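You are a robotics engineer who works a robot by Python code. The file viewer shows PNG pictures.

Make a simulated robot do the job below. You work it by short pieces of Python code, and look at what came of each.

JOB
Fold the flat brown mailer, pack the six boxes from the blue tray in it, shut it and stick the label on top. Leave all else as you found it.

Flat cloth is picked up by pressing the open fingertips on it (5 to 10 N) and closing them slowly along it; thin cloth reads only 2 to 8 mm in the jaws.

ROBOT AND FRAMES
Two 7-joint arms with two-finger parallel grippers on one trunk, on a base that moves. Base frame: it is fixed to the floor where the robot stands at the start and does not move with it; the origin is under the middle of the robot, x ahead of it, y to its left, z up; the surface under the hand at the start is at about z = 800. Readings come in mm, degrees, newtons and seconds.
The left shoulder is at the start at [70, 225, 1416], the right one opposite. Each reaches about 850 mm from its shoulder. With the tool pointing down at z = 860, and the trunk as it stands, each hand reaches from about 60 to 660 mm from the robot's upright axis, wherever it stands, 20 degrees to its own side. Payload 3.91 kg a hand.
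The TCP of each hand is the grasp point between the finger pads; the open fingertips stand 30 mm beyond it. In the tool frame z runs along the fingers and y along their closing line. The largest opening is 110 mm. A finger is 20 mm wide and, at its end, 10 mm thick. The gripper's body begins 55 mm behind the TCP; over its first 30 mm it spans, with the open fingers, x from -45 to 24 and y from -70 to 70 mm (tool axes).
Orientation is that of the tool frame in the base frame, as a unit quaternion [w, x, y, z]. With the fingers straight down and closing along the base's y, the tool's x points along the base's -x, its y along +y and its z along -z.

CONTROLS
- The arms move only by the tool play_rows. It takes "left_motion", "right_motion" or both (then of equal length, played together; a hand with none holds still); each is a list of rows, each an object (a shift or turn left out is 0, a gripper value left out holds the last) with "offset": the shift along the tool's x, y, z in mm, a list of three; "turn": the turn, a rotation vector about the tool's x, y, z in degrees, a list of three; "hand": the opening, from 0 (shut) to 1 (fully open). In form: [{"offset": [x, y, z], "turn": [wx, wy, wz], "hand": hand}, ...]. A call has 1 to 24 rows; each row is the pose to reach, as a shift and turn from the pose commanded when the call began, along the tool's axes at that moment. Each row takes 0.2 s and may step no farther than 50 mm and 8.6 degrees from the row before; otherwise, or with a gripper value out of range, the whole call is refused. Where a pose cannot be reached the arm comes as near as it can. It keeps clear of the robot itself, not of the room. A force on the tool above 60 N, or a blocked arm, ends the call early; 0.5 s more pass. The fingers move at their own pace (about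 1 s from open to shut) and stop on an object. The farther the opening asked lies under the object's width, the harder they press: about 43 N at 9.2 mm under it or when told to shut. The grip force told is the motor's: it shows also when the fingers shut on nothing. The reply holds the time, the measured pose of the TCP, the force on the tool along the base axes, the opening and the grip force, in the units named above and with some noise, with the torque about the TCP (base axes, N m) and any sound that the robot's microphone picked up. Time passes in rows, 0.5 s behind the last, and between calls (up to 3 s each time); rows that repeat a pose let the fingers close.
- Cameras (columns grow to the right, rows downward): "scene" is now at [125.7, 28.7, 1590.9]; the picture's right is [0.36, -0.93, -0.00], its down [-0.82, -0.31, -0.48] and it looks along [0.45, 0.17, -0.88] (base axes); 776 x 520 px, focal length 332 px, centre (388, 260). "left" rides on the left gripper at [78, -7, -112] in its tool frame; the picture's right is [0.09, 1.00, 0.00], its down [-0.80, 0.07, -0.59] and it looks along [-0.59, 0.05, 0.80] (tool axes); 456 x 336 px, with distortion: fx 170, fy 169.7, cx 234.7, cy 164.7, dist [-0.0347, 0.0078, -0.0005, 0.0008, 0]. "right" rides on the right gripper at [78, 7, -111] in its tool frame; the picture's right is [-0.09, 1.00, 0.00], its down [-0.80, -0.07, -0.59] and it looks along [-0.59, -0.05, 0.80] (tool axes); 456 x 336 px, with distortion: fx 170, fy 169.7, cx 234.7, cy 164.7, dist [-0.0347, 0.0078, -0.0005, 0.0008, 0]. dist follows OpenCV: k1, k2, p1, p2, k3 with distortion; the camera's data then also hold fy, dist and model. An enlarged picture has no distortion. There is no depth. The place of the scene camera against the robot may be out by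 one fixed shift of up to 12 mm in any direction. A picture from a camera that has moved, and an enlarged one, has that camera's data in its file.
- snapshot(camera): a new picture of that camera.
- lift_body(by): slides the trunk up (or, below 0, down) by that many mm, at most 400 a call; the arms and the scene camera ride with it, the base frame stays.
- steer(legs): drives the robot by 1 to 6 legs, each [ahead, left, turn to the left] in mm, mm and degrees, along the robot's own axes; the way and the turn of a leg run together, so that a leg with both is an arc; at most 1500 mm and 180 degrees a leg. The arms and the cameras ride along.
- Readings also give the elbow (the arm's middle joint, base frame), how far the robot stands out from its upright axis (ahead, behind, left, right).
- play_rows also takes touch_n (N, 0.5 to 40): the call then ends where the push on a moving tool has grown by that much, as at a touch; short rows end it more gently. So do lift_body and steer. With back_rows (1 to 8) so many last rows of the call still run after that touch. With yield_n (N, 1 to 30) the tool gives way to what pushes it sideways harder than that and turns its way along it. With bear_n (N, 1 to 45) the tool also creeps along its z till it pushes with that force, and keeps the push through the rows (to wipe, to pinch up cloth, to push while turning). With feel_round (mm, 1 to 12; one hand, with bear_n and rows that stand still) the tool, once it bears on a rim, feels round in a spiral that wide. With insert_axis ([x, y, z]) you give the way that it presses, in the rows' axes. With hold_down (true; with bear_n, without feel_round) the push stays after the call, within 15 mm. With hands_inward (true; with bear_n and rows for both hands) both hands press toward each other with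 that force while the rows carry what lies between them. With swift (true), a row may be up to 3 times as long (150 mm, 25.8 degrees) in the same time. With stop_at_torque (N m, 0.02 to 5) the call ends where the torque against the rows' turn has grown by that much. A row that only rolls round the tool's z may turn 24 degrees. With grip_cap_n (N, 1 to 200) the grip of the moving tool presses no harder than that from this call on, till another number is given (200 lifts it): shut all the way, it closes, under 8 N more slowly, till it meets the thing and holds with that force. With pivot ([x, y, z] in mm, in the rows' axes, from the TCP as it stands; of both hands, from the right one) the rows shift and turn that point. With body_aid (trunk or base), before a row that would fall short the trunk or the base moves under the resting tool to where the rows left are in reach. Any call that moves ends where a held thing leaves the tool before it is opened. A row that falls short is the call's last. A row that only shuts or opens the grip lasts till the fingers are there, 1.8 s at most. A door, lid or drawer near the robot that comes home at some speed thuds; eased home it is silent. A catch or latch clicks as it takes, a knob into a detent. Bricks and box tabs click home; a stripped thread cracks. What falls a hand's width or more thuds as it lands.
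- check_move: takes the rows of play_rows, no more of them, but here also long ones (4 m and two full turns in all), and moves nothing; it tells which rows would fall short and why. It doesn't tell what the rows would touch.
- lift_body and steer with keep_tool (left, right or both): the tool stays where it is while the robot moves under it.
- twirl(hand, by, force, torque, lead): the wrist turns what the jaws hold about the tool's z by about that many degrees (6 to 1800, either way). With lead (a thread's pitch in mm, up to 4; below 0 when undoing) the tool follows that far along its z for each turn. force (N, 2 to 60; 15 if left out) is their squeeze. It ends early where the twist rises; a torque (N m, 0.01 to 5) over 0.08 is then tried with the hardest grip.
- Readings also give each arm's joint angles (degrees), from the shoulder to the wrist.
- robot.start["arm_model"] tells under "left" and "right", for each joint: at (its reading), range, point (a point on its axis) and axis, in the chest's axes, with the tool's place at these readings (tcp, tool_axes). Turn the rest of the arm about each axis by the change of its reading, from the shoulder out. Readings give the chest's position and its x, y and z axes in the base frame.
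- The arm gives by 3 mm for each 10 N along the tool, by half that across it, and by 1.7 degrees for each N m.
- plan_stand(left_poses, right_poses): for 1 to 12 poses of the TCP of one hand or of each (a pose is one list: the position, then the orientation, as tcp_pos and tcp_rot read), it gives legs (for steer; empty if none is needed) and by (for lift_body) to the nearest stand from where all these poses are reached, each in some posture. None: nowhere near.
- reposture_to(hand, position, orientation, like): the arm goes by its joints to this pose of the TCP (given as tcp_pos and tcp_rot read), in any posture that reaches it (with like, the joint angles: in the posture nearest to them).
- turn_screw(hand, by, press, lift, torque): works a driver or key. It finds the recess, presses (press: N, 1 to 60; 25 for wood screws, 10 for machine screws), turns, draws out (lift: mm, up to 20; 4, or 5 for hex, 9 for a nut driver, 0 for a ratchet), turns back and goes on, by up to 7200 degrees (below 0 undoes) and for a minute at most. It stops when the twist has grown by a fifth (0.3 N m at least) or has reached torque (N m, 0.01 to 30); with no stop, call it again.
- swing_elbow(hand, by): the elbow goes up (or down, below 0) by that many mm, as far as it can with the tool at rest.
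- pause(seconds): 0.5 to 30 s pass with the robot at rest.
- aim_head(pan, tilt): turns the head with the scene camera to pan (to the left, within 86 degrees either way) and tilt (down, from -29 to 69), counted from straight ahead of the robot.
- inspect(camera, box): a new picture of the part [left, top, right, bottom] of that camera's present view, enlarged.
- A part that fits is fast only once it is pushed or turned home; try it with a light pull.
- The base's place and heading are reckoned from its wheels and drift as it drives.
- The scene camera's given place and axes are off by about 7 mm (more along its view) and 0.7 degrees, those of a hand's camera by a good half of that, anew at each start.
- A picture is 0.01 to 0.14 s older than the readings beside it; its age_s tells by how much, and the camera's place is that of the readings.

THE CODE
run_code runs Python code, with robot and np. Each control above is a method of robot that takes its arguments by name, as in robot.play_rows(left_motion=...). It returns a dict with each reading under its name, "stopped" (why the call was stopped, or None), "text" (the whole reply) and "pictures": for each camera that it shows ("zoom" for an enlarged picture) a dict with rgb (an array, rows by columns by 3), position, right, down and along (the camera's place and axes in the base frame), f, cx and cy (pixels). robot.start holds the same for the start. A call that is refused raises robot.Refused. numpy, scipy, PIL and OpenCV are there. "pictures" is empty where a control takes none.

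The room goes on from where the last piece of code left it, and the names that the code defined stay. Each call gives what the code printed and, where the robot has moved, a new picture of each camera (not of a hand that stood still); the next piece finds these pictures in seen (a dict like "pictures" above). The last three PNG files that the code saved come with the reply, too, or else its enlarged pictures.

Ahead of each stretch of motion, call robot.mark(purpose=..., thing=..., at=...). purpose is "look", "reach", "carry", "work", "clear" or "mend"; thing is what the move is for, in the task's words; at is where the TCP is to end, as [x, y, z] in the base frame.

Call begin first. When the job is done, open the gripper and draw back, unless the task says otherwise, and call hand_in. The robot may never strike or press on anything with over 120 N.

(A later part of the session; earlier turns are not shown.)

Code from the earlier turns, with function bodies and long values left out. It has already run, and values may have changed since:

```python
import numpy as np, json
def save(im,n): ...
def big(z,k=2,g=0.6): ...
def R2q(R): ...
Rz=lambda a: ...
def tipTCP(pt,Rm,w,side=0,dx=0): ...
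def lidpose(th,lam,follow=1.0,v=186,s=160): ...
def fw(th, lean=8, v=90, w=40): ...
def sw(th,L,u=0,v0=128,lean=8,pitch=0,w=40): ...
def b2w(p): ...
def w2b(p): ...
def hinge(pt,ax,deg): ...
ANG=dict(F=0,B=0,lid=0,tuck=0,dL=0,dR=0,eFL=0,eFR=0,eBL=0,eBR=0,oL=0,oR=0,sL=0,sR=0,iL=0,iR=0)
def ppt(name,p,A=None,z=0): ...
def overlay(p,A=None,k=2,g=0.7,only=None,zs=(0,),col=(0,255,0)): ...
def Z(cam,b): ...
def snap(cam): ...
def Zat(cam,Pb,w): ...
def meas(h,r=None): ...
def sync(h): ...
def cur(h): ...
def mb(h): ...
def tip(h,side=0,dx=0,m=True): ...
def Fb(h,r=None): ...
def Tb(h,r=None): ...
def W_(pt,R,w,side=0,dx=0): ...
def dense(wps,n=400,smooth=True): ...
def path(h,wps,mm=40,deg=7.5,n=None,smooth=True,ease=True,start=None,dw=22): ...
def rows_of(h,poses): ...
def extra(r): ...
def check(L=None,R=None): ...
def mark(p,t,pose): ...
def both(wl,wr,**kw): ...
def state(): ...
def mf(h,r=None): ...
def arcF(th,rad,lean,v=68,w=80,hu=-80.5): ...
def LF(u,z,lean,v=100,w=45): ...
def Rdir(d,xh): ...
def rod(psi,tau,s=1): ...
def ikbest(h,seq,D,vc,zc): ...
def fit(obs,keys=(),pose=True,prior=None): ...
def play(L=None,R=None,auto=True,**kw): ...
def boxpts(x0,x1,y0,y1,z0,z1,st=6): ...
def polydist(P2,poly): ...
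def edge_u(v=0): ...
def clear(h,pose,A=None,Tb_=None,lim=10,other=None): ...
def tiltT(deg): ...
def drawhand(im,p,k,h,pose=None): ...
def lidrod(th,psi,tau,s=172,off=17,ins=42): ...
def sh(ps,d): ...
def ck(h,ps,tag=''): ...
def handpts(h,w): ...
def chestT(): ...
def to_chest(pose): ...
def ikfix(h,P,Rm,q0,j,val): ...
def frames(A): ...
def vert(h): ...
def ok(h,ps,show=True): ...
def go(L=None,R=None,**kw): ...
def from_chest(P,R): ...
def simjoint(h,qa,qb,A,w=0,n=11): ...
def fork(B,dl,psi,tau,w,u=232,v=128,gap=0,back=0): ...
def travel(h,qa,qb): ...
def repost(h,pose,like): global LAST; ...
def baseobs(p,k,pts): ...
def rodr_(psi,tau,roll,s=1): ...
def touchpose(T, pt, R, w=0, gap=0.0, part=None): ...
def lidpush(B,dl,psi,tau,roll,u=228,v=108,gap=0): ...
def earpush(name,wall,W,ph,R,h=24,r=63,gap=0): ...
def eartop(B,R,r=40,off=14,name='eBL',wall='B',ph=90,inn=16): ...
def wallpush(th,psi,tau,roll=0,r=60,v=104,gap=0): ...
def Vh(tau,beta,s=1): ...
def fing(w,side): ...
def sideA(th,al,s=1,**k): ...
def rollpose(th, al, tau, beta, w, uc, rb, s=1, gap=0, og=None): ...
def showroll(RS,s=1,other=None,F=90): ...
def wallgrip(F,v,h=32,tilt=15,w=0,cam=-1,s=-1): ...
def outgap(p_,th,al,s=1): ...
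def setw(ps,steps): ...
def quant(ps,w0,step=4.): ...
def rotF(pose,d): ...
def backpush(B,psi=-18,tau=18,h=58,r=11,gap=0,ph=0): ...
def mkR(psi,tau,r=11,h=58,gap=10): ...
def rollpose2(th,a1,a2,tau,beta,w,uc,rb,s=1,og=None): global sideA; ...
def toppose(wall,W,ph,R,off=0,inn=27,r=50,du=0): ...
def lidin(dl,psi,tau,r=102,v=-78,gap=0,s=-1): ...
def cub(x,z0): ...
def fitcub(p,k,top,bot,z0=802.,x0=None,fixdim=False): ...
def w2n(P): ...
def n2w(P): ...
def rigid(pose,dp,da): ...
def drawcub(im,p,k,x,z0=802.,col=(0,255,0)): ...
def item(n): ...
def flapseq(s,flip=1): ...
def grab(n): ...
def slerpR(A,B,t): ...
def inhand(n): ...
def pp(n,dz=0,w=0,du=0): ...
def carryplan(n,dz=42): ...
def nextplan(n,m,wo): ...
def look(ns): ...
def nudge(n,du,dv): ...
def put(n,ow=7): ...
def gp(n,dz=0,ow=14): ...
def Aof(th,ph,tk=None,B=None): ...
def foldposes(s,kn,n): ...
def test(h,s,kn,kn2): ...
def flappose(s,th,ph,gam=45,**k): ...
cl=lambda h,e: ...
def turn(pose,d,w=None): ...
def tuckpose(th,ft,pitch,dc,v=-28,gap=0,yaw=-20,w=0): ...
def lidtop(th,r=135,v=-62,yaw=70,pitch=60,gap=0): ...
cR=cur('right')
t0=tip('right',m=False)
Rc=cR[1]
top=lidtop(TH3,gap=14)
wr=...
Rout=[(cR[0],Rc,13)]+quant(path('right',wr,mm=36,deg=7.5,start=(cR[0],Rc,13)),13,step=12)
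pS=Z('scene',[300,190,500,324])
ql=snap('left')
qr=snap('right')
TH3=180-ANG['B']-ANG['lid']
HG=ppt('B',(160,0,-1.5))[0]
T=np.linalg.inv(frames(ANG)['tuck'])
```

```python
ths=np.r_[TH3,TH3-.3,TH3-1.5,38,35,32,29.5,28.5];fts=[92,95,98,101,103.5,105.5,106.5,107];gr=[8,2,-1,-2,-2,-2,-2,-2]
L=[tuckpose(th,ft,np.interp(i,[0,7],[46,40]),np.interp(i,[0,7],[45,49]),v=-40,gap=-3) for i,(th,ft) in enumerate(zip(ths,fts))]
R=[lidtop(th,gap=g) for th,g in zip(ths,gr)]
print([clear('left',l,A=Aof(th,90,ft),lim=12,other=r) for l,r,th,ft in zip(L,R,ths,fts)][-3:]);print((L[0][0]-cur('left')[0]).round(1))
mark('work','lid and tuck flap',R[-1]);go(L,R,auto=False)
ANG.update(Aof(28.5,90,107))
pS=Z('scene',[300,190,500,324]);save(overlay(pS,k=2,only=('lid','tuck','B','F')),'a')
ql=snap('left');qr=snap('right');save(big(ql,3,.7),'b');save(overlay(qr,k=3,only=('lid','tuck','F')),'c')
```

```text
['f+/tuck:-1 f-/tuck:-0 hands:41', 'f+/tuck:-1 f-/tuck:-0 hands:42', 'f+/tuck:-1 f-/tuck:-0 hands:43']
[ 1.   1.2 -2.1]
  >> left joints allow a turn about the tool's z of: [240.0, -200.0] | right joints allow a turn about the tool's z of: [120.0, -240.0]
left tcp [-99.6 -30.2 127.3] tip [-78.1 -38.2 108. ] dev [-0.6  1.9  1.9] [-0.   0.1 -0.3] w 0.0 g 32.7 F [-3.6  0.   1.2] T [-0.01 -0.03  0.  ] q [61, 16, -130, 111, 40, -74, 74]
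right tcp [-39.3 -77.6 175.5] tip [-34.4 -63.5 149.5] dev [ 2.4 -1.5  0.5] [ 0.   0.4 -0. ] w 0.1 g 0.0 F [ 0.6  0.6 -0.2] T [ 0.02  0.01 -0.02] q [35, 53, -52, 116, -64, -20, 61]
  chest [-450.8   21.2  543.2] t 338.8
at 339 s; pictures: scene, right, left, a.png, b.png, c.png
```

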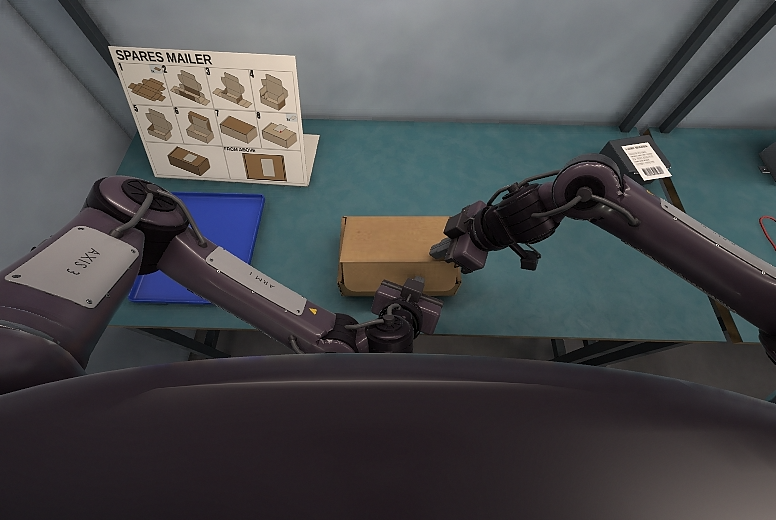

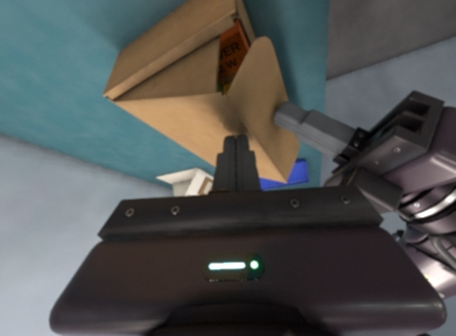

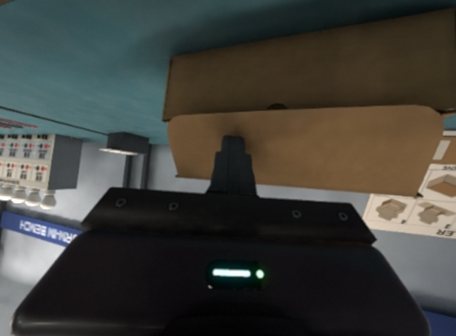

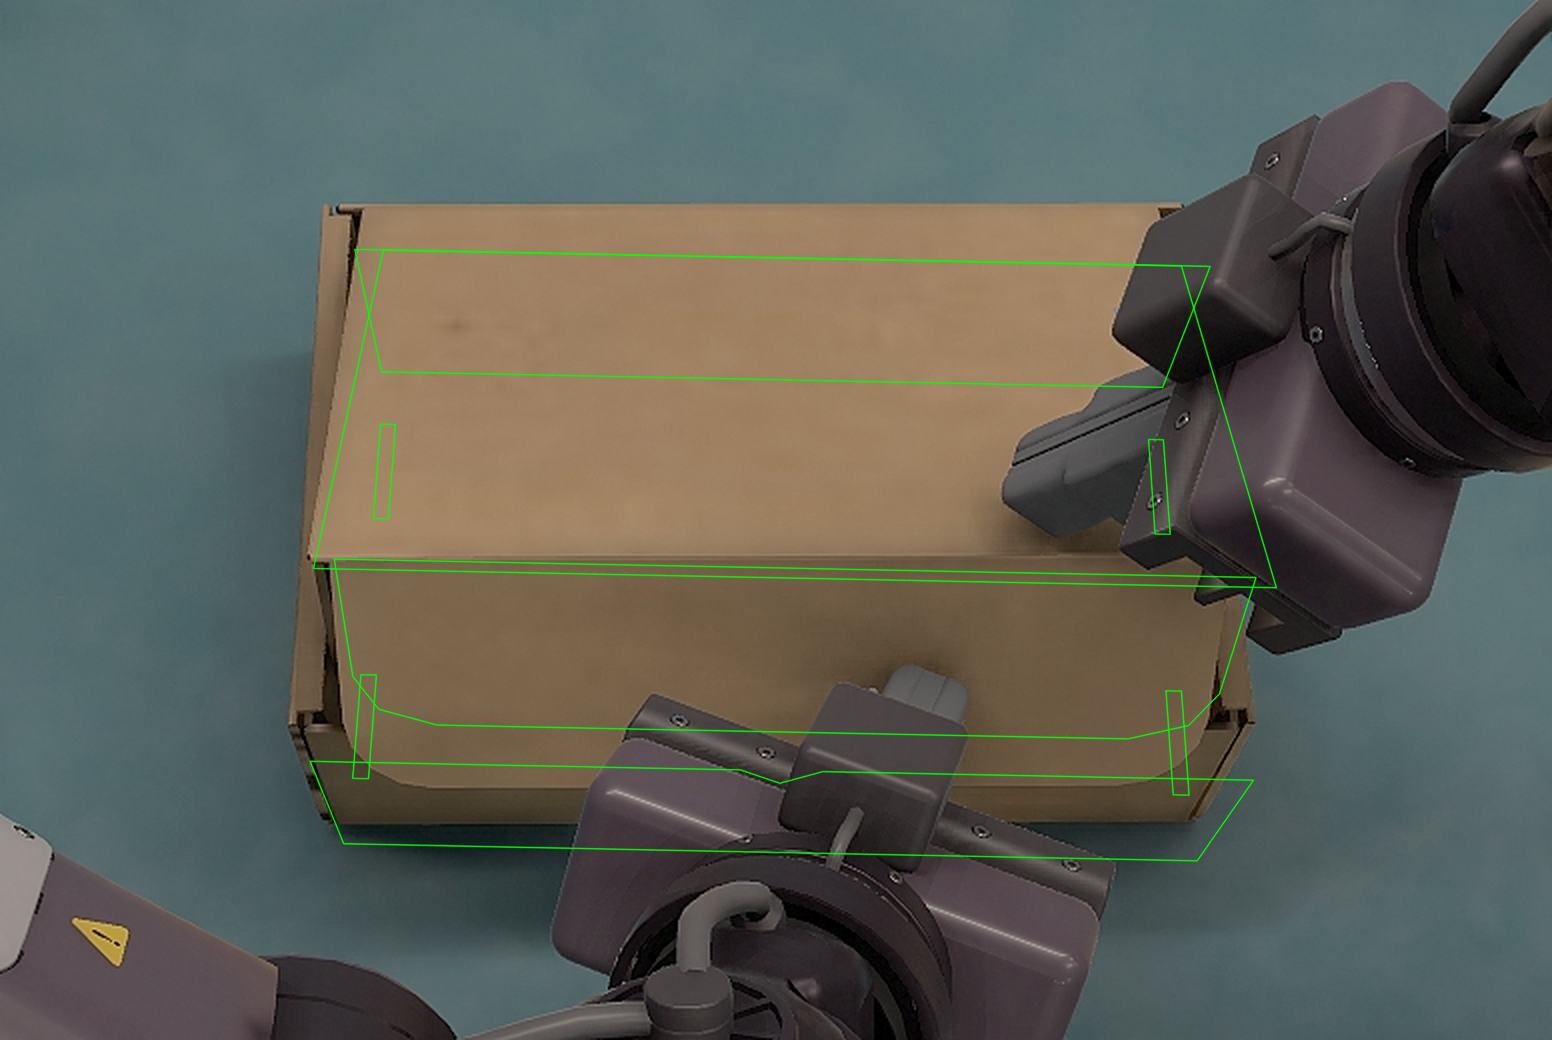

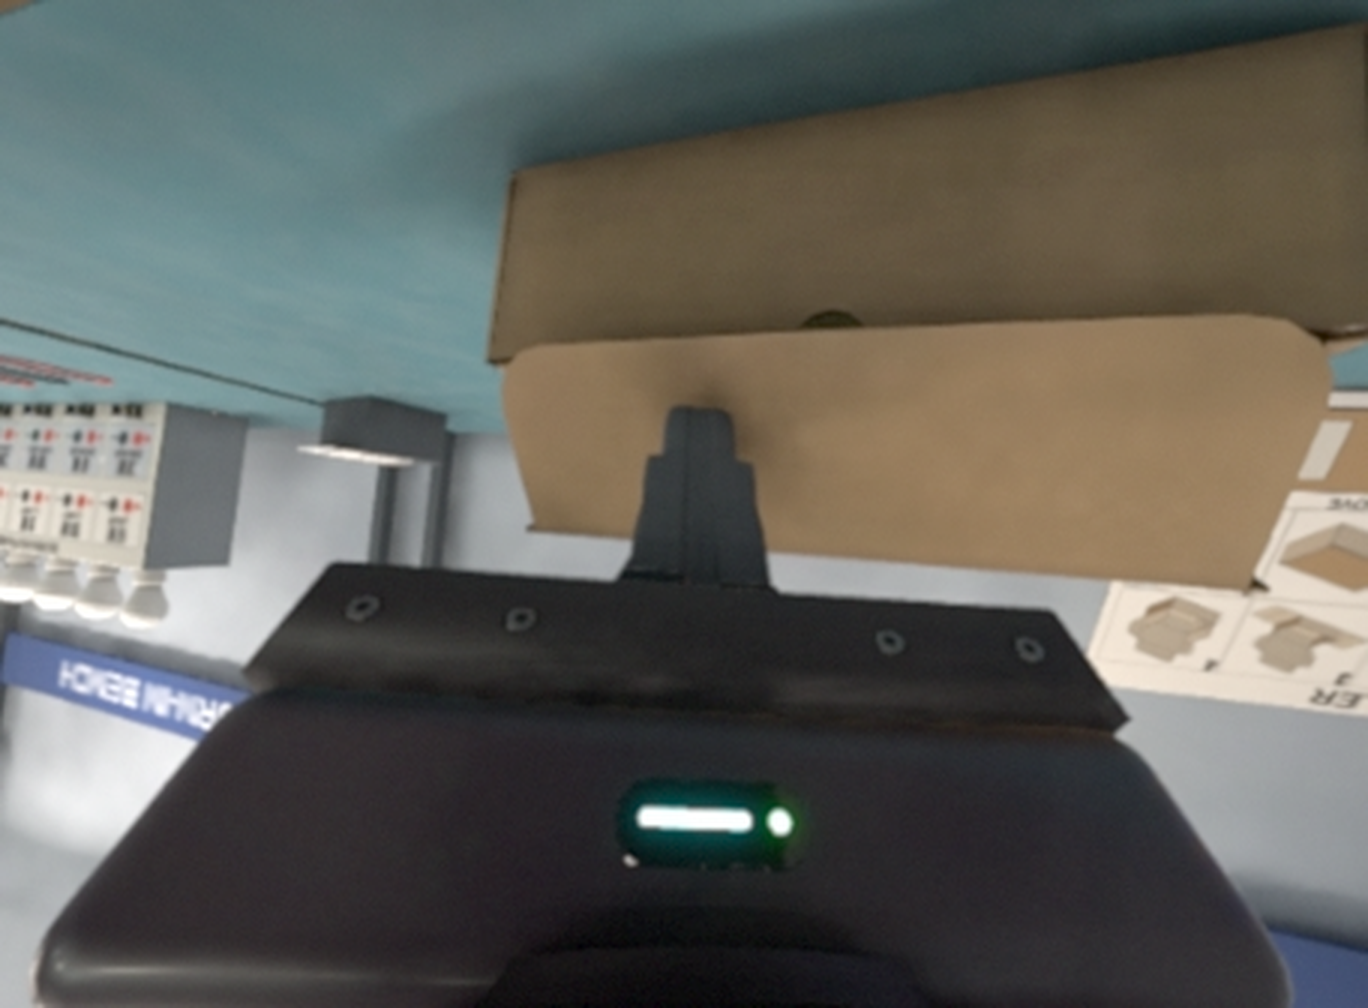

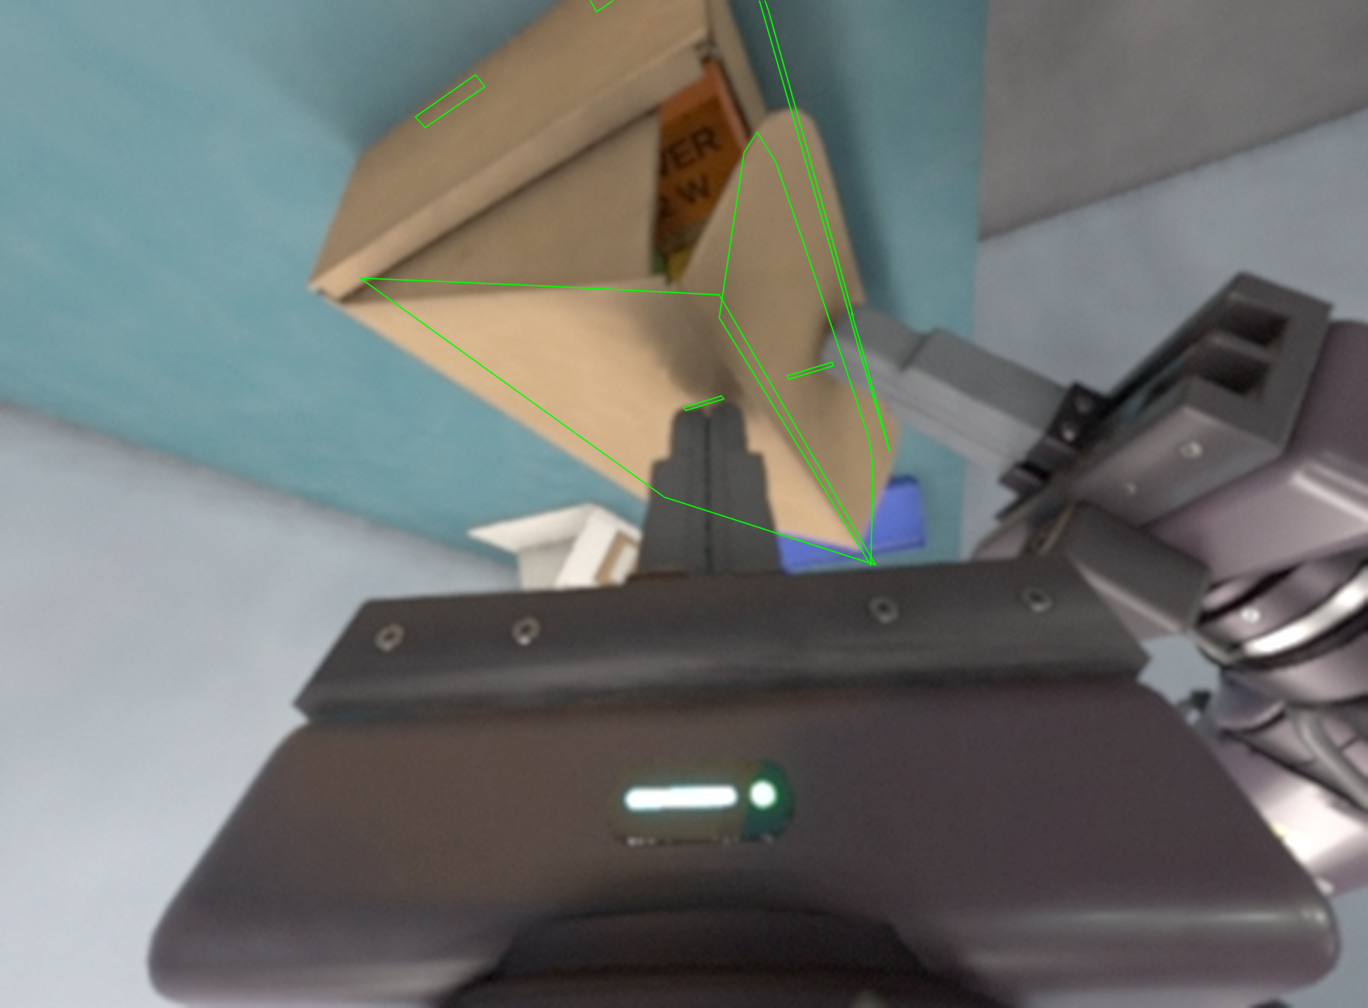

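```python
ANG['tuck']=86
fit(baseobs(pS,2,[((1194,821),'base',(-83,-128.5,-3)),((332,822),'base',(-83,128.5,-3)),((338,208),'B',(160,125.7,-1.5)),((300,727),'F',(-160,125.7,-1.5)),((1243,723),'F',(-160,-125.7,-1.5)),((311,556),'lid',(319.5,117.5,-1.5)),((430,787),'tuck',(392,92,-3))])+baseobs(ql,3,[((516,171),'base',(-83,-128.5,-3)),((494,361),'F',(-160,-125.7,-1.5)),((530,529),'lid',(319.5,-117.5,-1.5)),((1260,588),'lid',(319.5,117.5,-1.5)),((1245,314),'tuck',(392,92,-3))])+baseobs(qr,3,[((668,283),'lid',(319.5,-117.5,-1.5)),((322,293),'B',(160,-125.7,-1.5))]),keys=('lid','tuck','F','B'))
TH3=180-ANG['B']-ANG['lid'];HG=ppt('B',(160,0,-1.5))[0];print(TH3,ANG['tuck'],ppt('F',(-160,0,0)),HG,'tuck tip',ppt('tuck',(392,0,-3)))
state()
T=np.linalg.inv(frames(ANG)['tuck']);print('left tip in tuck frame',(T[:3,:3]@tip('left')+T[:3,3]-[319.5,0,-3]).round(1))
save(overlay(pS,k=2,only=('lid','tuck','B','F')),'a');save(overlay(ql,k=3,only=('lid','tuck','F')),'b');save(overlay(qr,k=3,only=('lid','tuck','F','B')),'c')
```

```text
shift [13.7  3.4  1.3] {'lid': np.float64(65.8), 'tuck': np.float64(84.4), 'F': np.float64(87.5), 'B': np.float64(90.5)} res [1.0, -0.6, -0.0, -0.5, 0.9, -0.8, 2.1, -0.4, 0.1, 0.3, 0.7, -0.3, 0.2, -1.2, -0.6, -0.9, 0.1, -0.7, -0.8, 0.3, 3.8, 0.5, 1.6, -1.3, -1.3, 1.1, -1.5, 0.9]
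23.721423384548515 84.42817347518363 [[-83.4833591    0.          76.98927498]] [80.81527285  0.         76.99701363] tuck tip [[-101.98989832    0.           78.66700597]]
left tcp [-114.   -31.   127.3] tip [-92.7 -39.5 108. ] dev [-0.6  1.9  1.9] [-0.   0.1 -0.3] w 0.0 g 32.7 F [-3.6  0.1  1.2] T [-0.01 -0.03  0.  ] q [61, 16, -130, 111, 40, -74, 74]
right tcp [-54.8 -79.7 175.5] tip [-49.5 -65.8 149.5] dev [ 2.3 -1.5  0.5] [ 0.   0.4 -0. ] w 0.1 g 0.0 F [ 0.6  0.6 -0.2] T [ 0.02  0.01 -0.02] q [35, 53, -52, 116, -64, -20, 61]
  chest [-464.    28.5  543.2] t 338.8
left tip in tuck frame [ 42.4 -39.5  -6.3]
at 339 s; pictures: a.png, b.png, c.png
```

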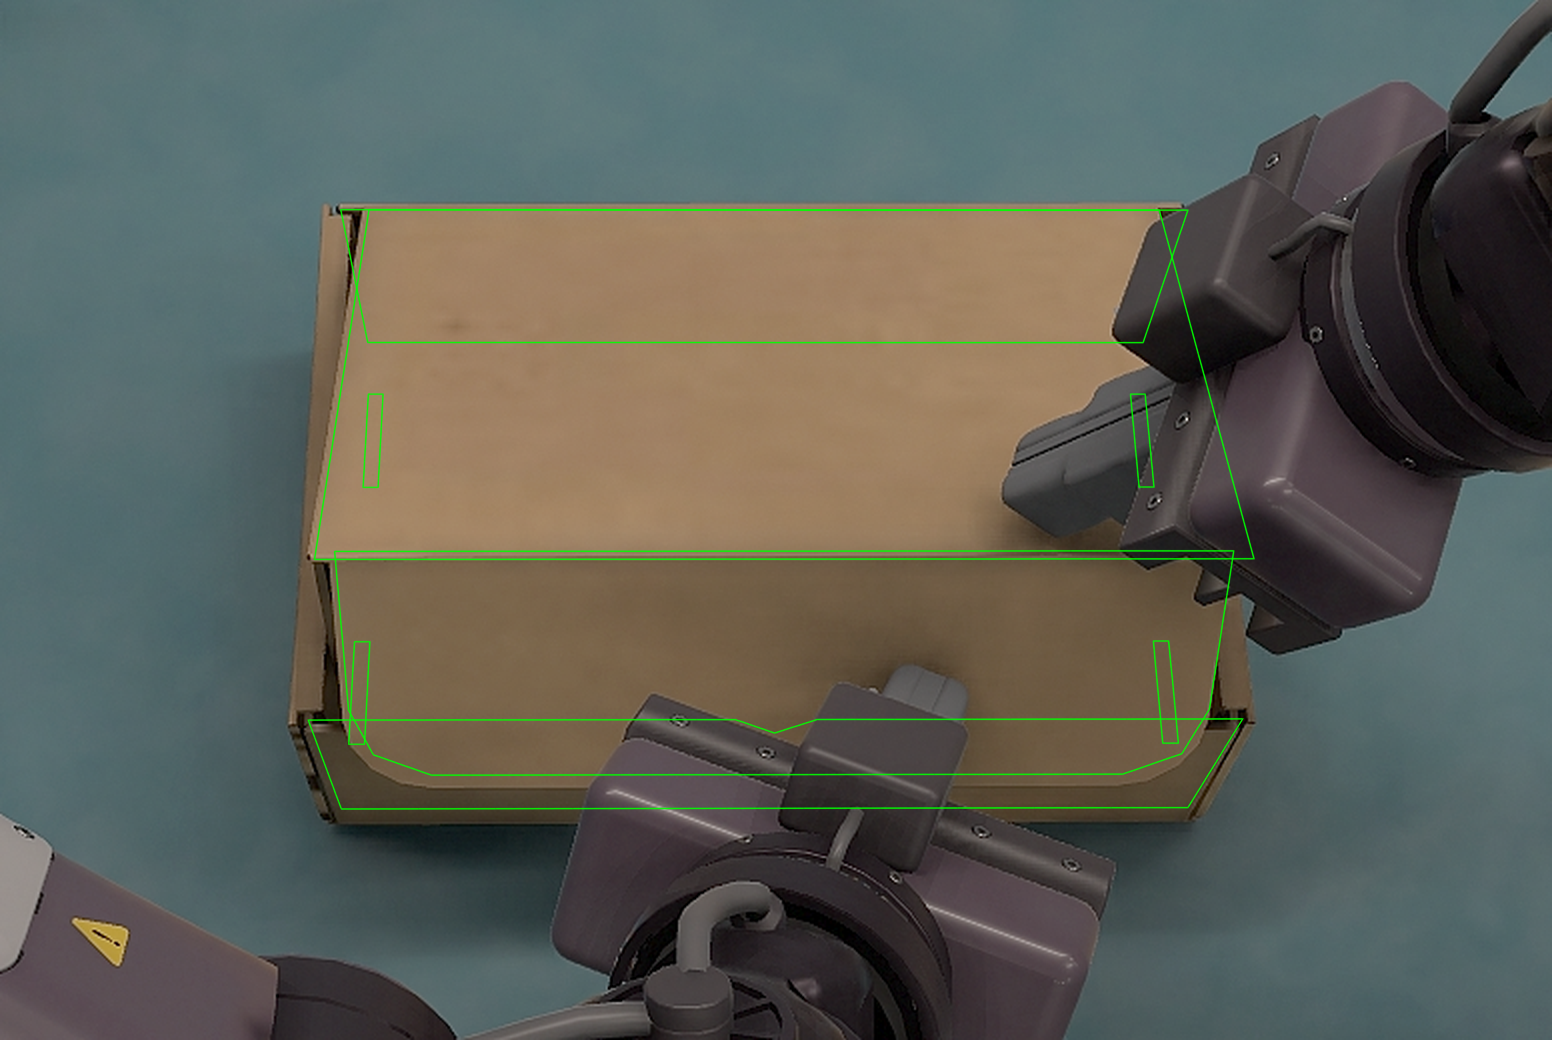

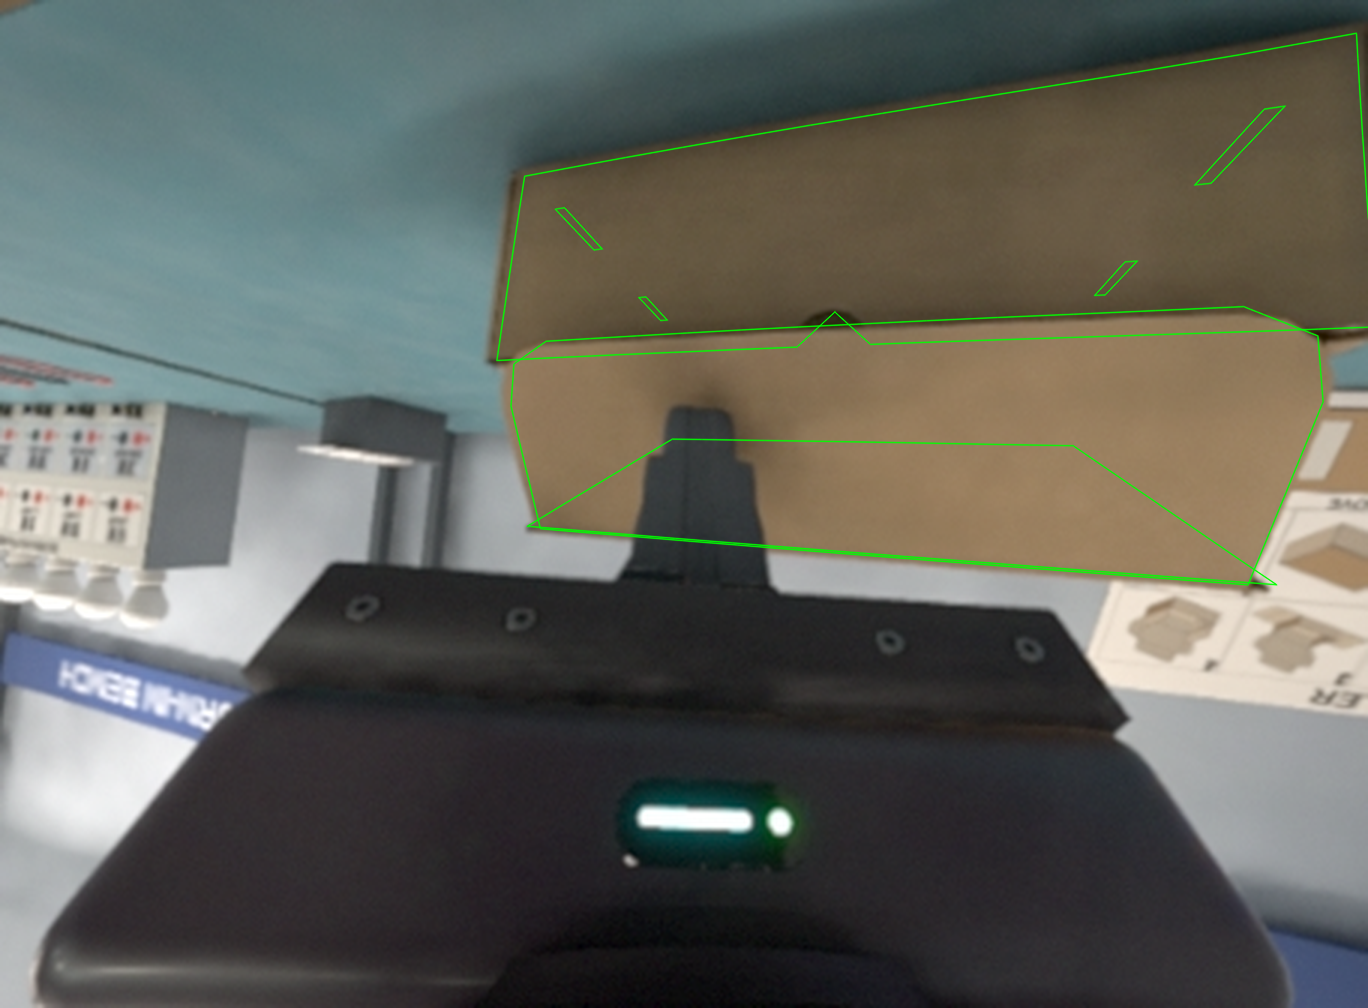

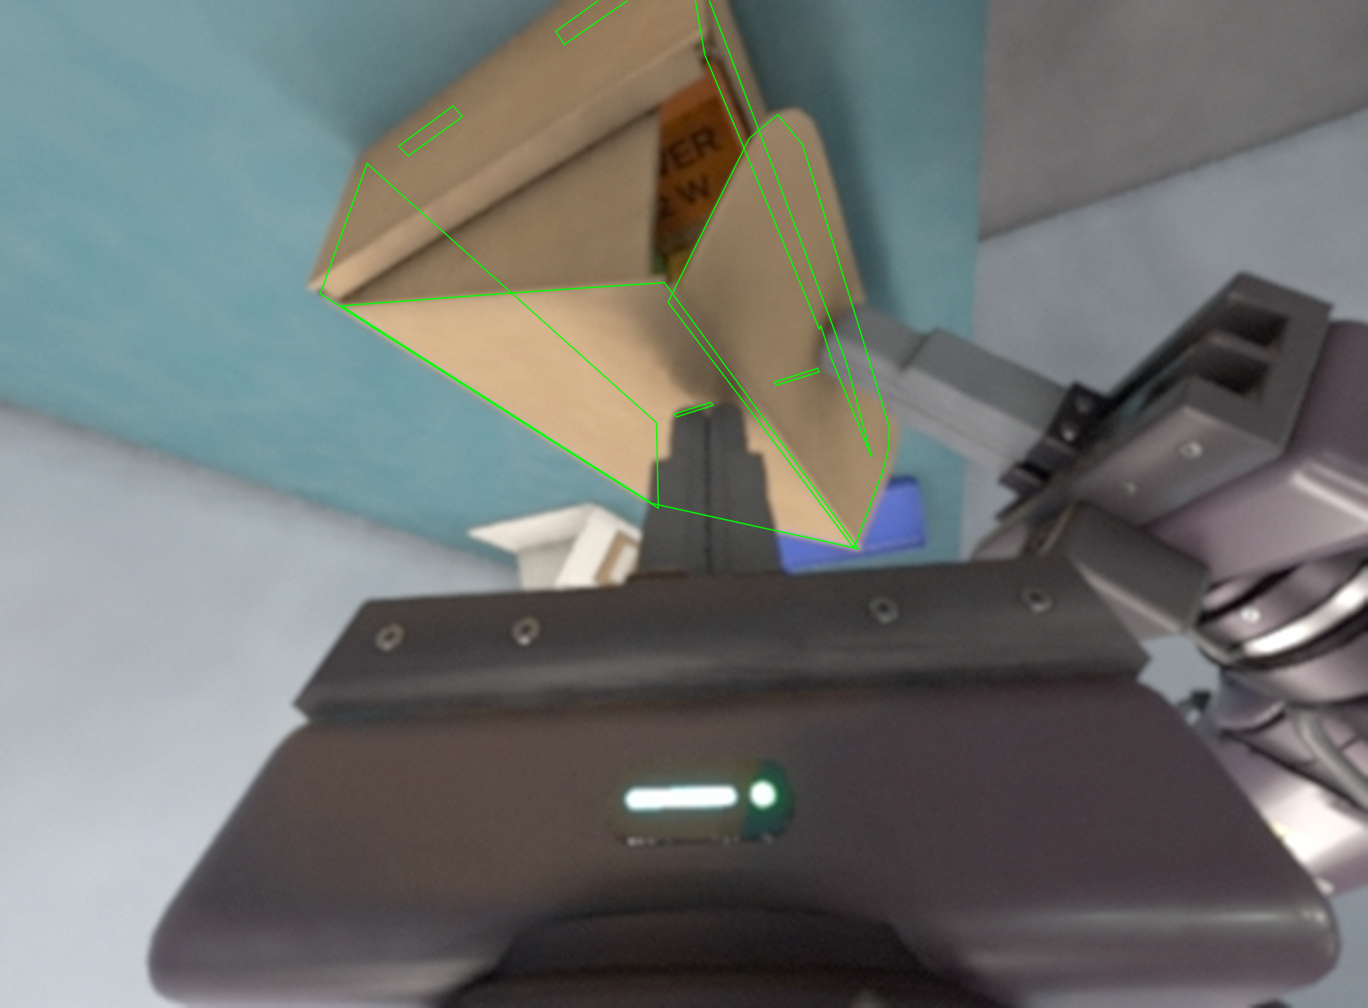

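```python
Rb=Rz(90)@Vh(90,28);ub=HG[0]+3+14
br=W_(np.array([ub,-38,56.]),Rb,0)
R=path('right',[W_(np.array([20,-62,142.]),slerpR(cur('right')[1],Rb,.5),0),W_(np.array([ub+7,-55,104.]),Rb,0),W_(np.array([ub+5,-42,66.]),Rb,0),br],mm=30,deg=7)
print([clear('right',r,lim=8) for r in R])
mark('mend','back wall of the mailer',br);go(R=R,auto=False)
# material point under the left fingertip
Pm,Rm_=mb('left');T0=frames(ANG)['tuck'];Ti=np.linalg.inv(T0)
cs=np.array([Pm+Rm_@[x,y,30] for x in(-9,9) for y in(-9,9)]);q=cs@Ti[:3,:3].T+Ti[:3,3];print((q-[319.5,0,-3]).round(1))
mp=q[np.argmax(q[:,2])];mp[2]=-3
def mpt(th,ft):return ppt('tuck',mp,Aof(th,90,ft))[0]
m0=mpt(TH3,ANG['tuck'])
for th,ft in[(26,88),(28.5,95),(29.5,102),(29,107),(23,107)]:print(th,ft,(mpt(th,ft)-m0).round(1),ppt('tuck',(392,0,-3),Aof(th,90,ft)).round(1))
qr=snap('right');save(big(qr,2,.7),'c')
```

```text
['f+/lid:7', '', '', '', '', '', '', 'f+/B:7 f+/lid:8', 'f+/B:1 f+/lid:2']
  >> right joints allow a turn about the tool's z of: [220.0, -240.0]
left tcp [-113.8  -30.2  126.7] tip [-92.4 -38.7 107.4] dev [-0.4  2.7  1.3] [ 0.  -0.1 -0.3] w 0.0 g 33.4 F [-2.8 -0.2  2.2] T [-0.05 -0.    0.03] q [61, 16, -130, 111, 40, -74, 74]
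right tcp [ 99.8 -53.   82. ] tip [ 99.8 -39.1  55.5] dev [ 2.  -1.  -0.5] [-0.2  0.2 -0.1] w 0.1 g 0.1 F [ 0.  -0.1 -0.4] T [ 0.03 -0.   -0.01] q [56, 20, -66, 50, -67, -4, 16]
  chest [-463.7   29.   541.3] t 341.1
[[ 35.7 -49.2  -7.3]
 [ 32.5 -32.5  -1.6]
 [ 53.  -44.9  -9.9]
 [ 49.8 -28.2  -4.2]]
26 88 [3.3 0.  5.4] [[-97.9   0.   83.6]]
28.5 95 [ 8.7  0.  10.3] [[-89.6   0.   87.2]]
29.5 102 [13.2  0.  11.4] [[-81.2   0.   86.8]]
29 107 [15.5  0.   9.3] [[-75.2   0.   83.7]]
23 107 [11.5  0.  -6.4] [[-75.1   0.   67.4]]
at 341 s; pictures: scene, right, c.png
```

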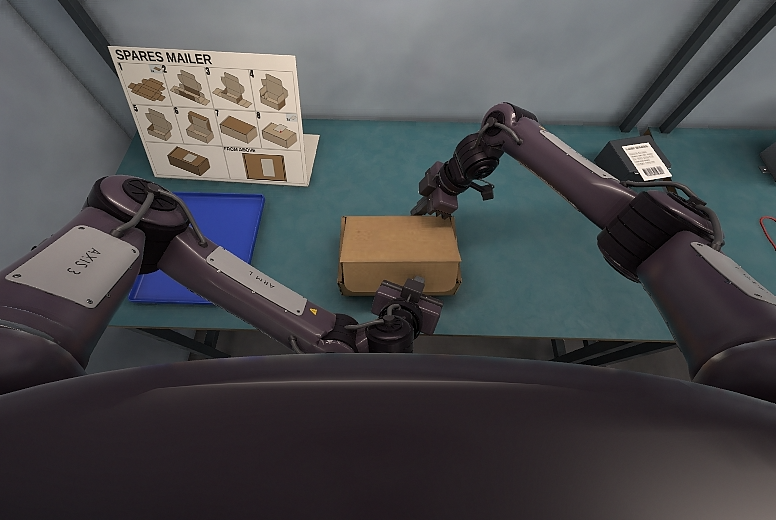

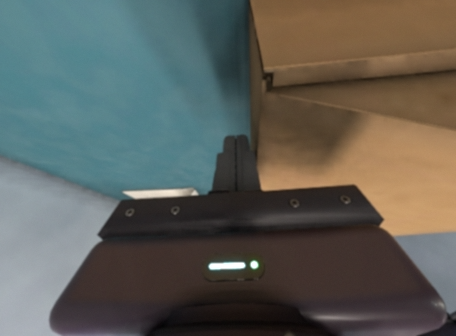

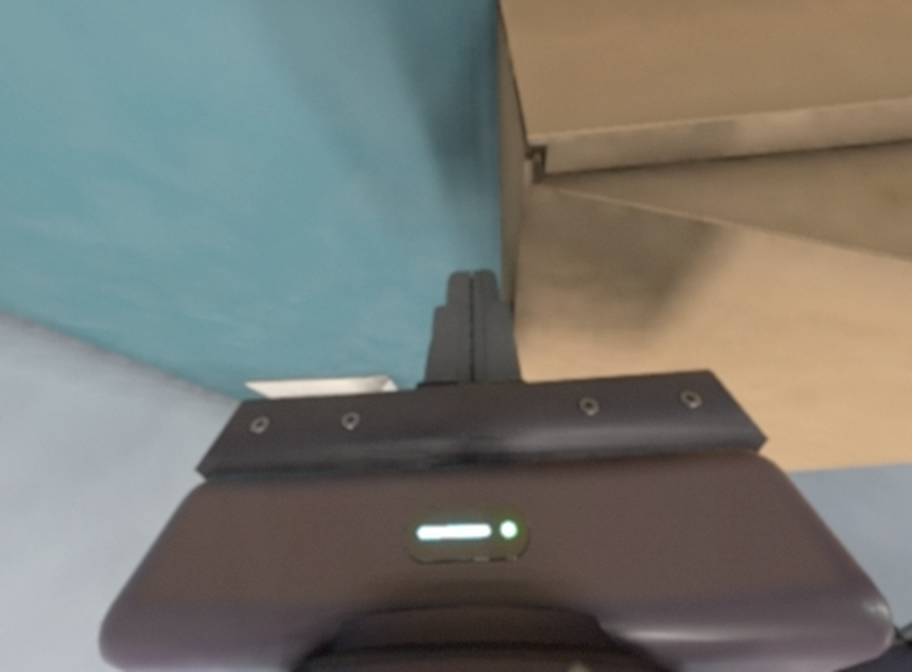

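```python
cL=cur('left');cR=cur('right')
offs=[(1.5,4),(4.5,8.5),(9.5,12.5),(14,13.5),(16.5,12)]
L=[(cL[0]+[a,0,b],cL[1],0) for a,b in offs];R=[(cR[0]+[-x,0,0],cR[1],0) for x in(2,3,4,4,4)]
mark('work','tuck flap of the lid',L[-1]);go(L,R,auto=False)
ANG.update(Aof(29,90,105))
pS=Z('scene',[300,190,500,324]);save(overlay(pS,k=2,only=('lid','tuck','B','F')),'a');save(big(pS,2,.7),'c')
ql=snap('left');save(big(ql,3,.7),'b')
```

```text
>> left joints allow a turn about the tool's z of: [240.0, -200.0] | right joints allow a turn about the tool's z of: [210.0, -240.0]
left tcp [-96.9 -29.4 137.1] tip [-75.5 -37.9 117.8] dev [ 0.1  3.5 -0.3] [ 0.1  0.1 -0.3] w 0.0 g 33.2 F [-5.   2.6  2.5] T [ 0.05 -0.02  0.06] q [60, 20, -125, 112, 36, -73, 72]
right tcp [ 98.2 -53.3  81.1] tip [ 98.2 -39.3  54.6] dev [ 4.3 -1.2 -1.4] [-0.2 -0.1 -0.1] w 0.1 g 0.1 F [ 7.2  0.  -1. ] T [-0.05 -0.04  0.1 ] q [55, 21, -65, 52, -67, -4, 16]
  chest [-462.2   30.9  541.7] t 342.5
at 342 s; pictures: scene, left, a.png, c.png, b.png
```

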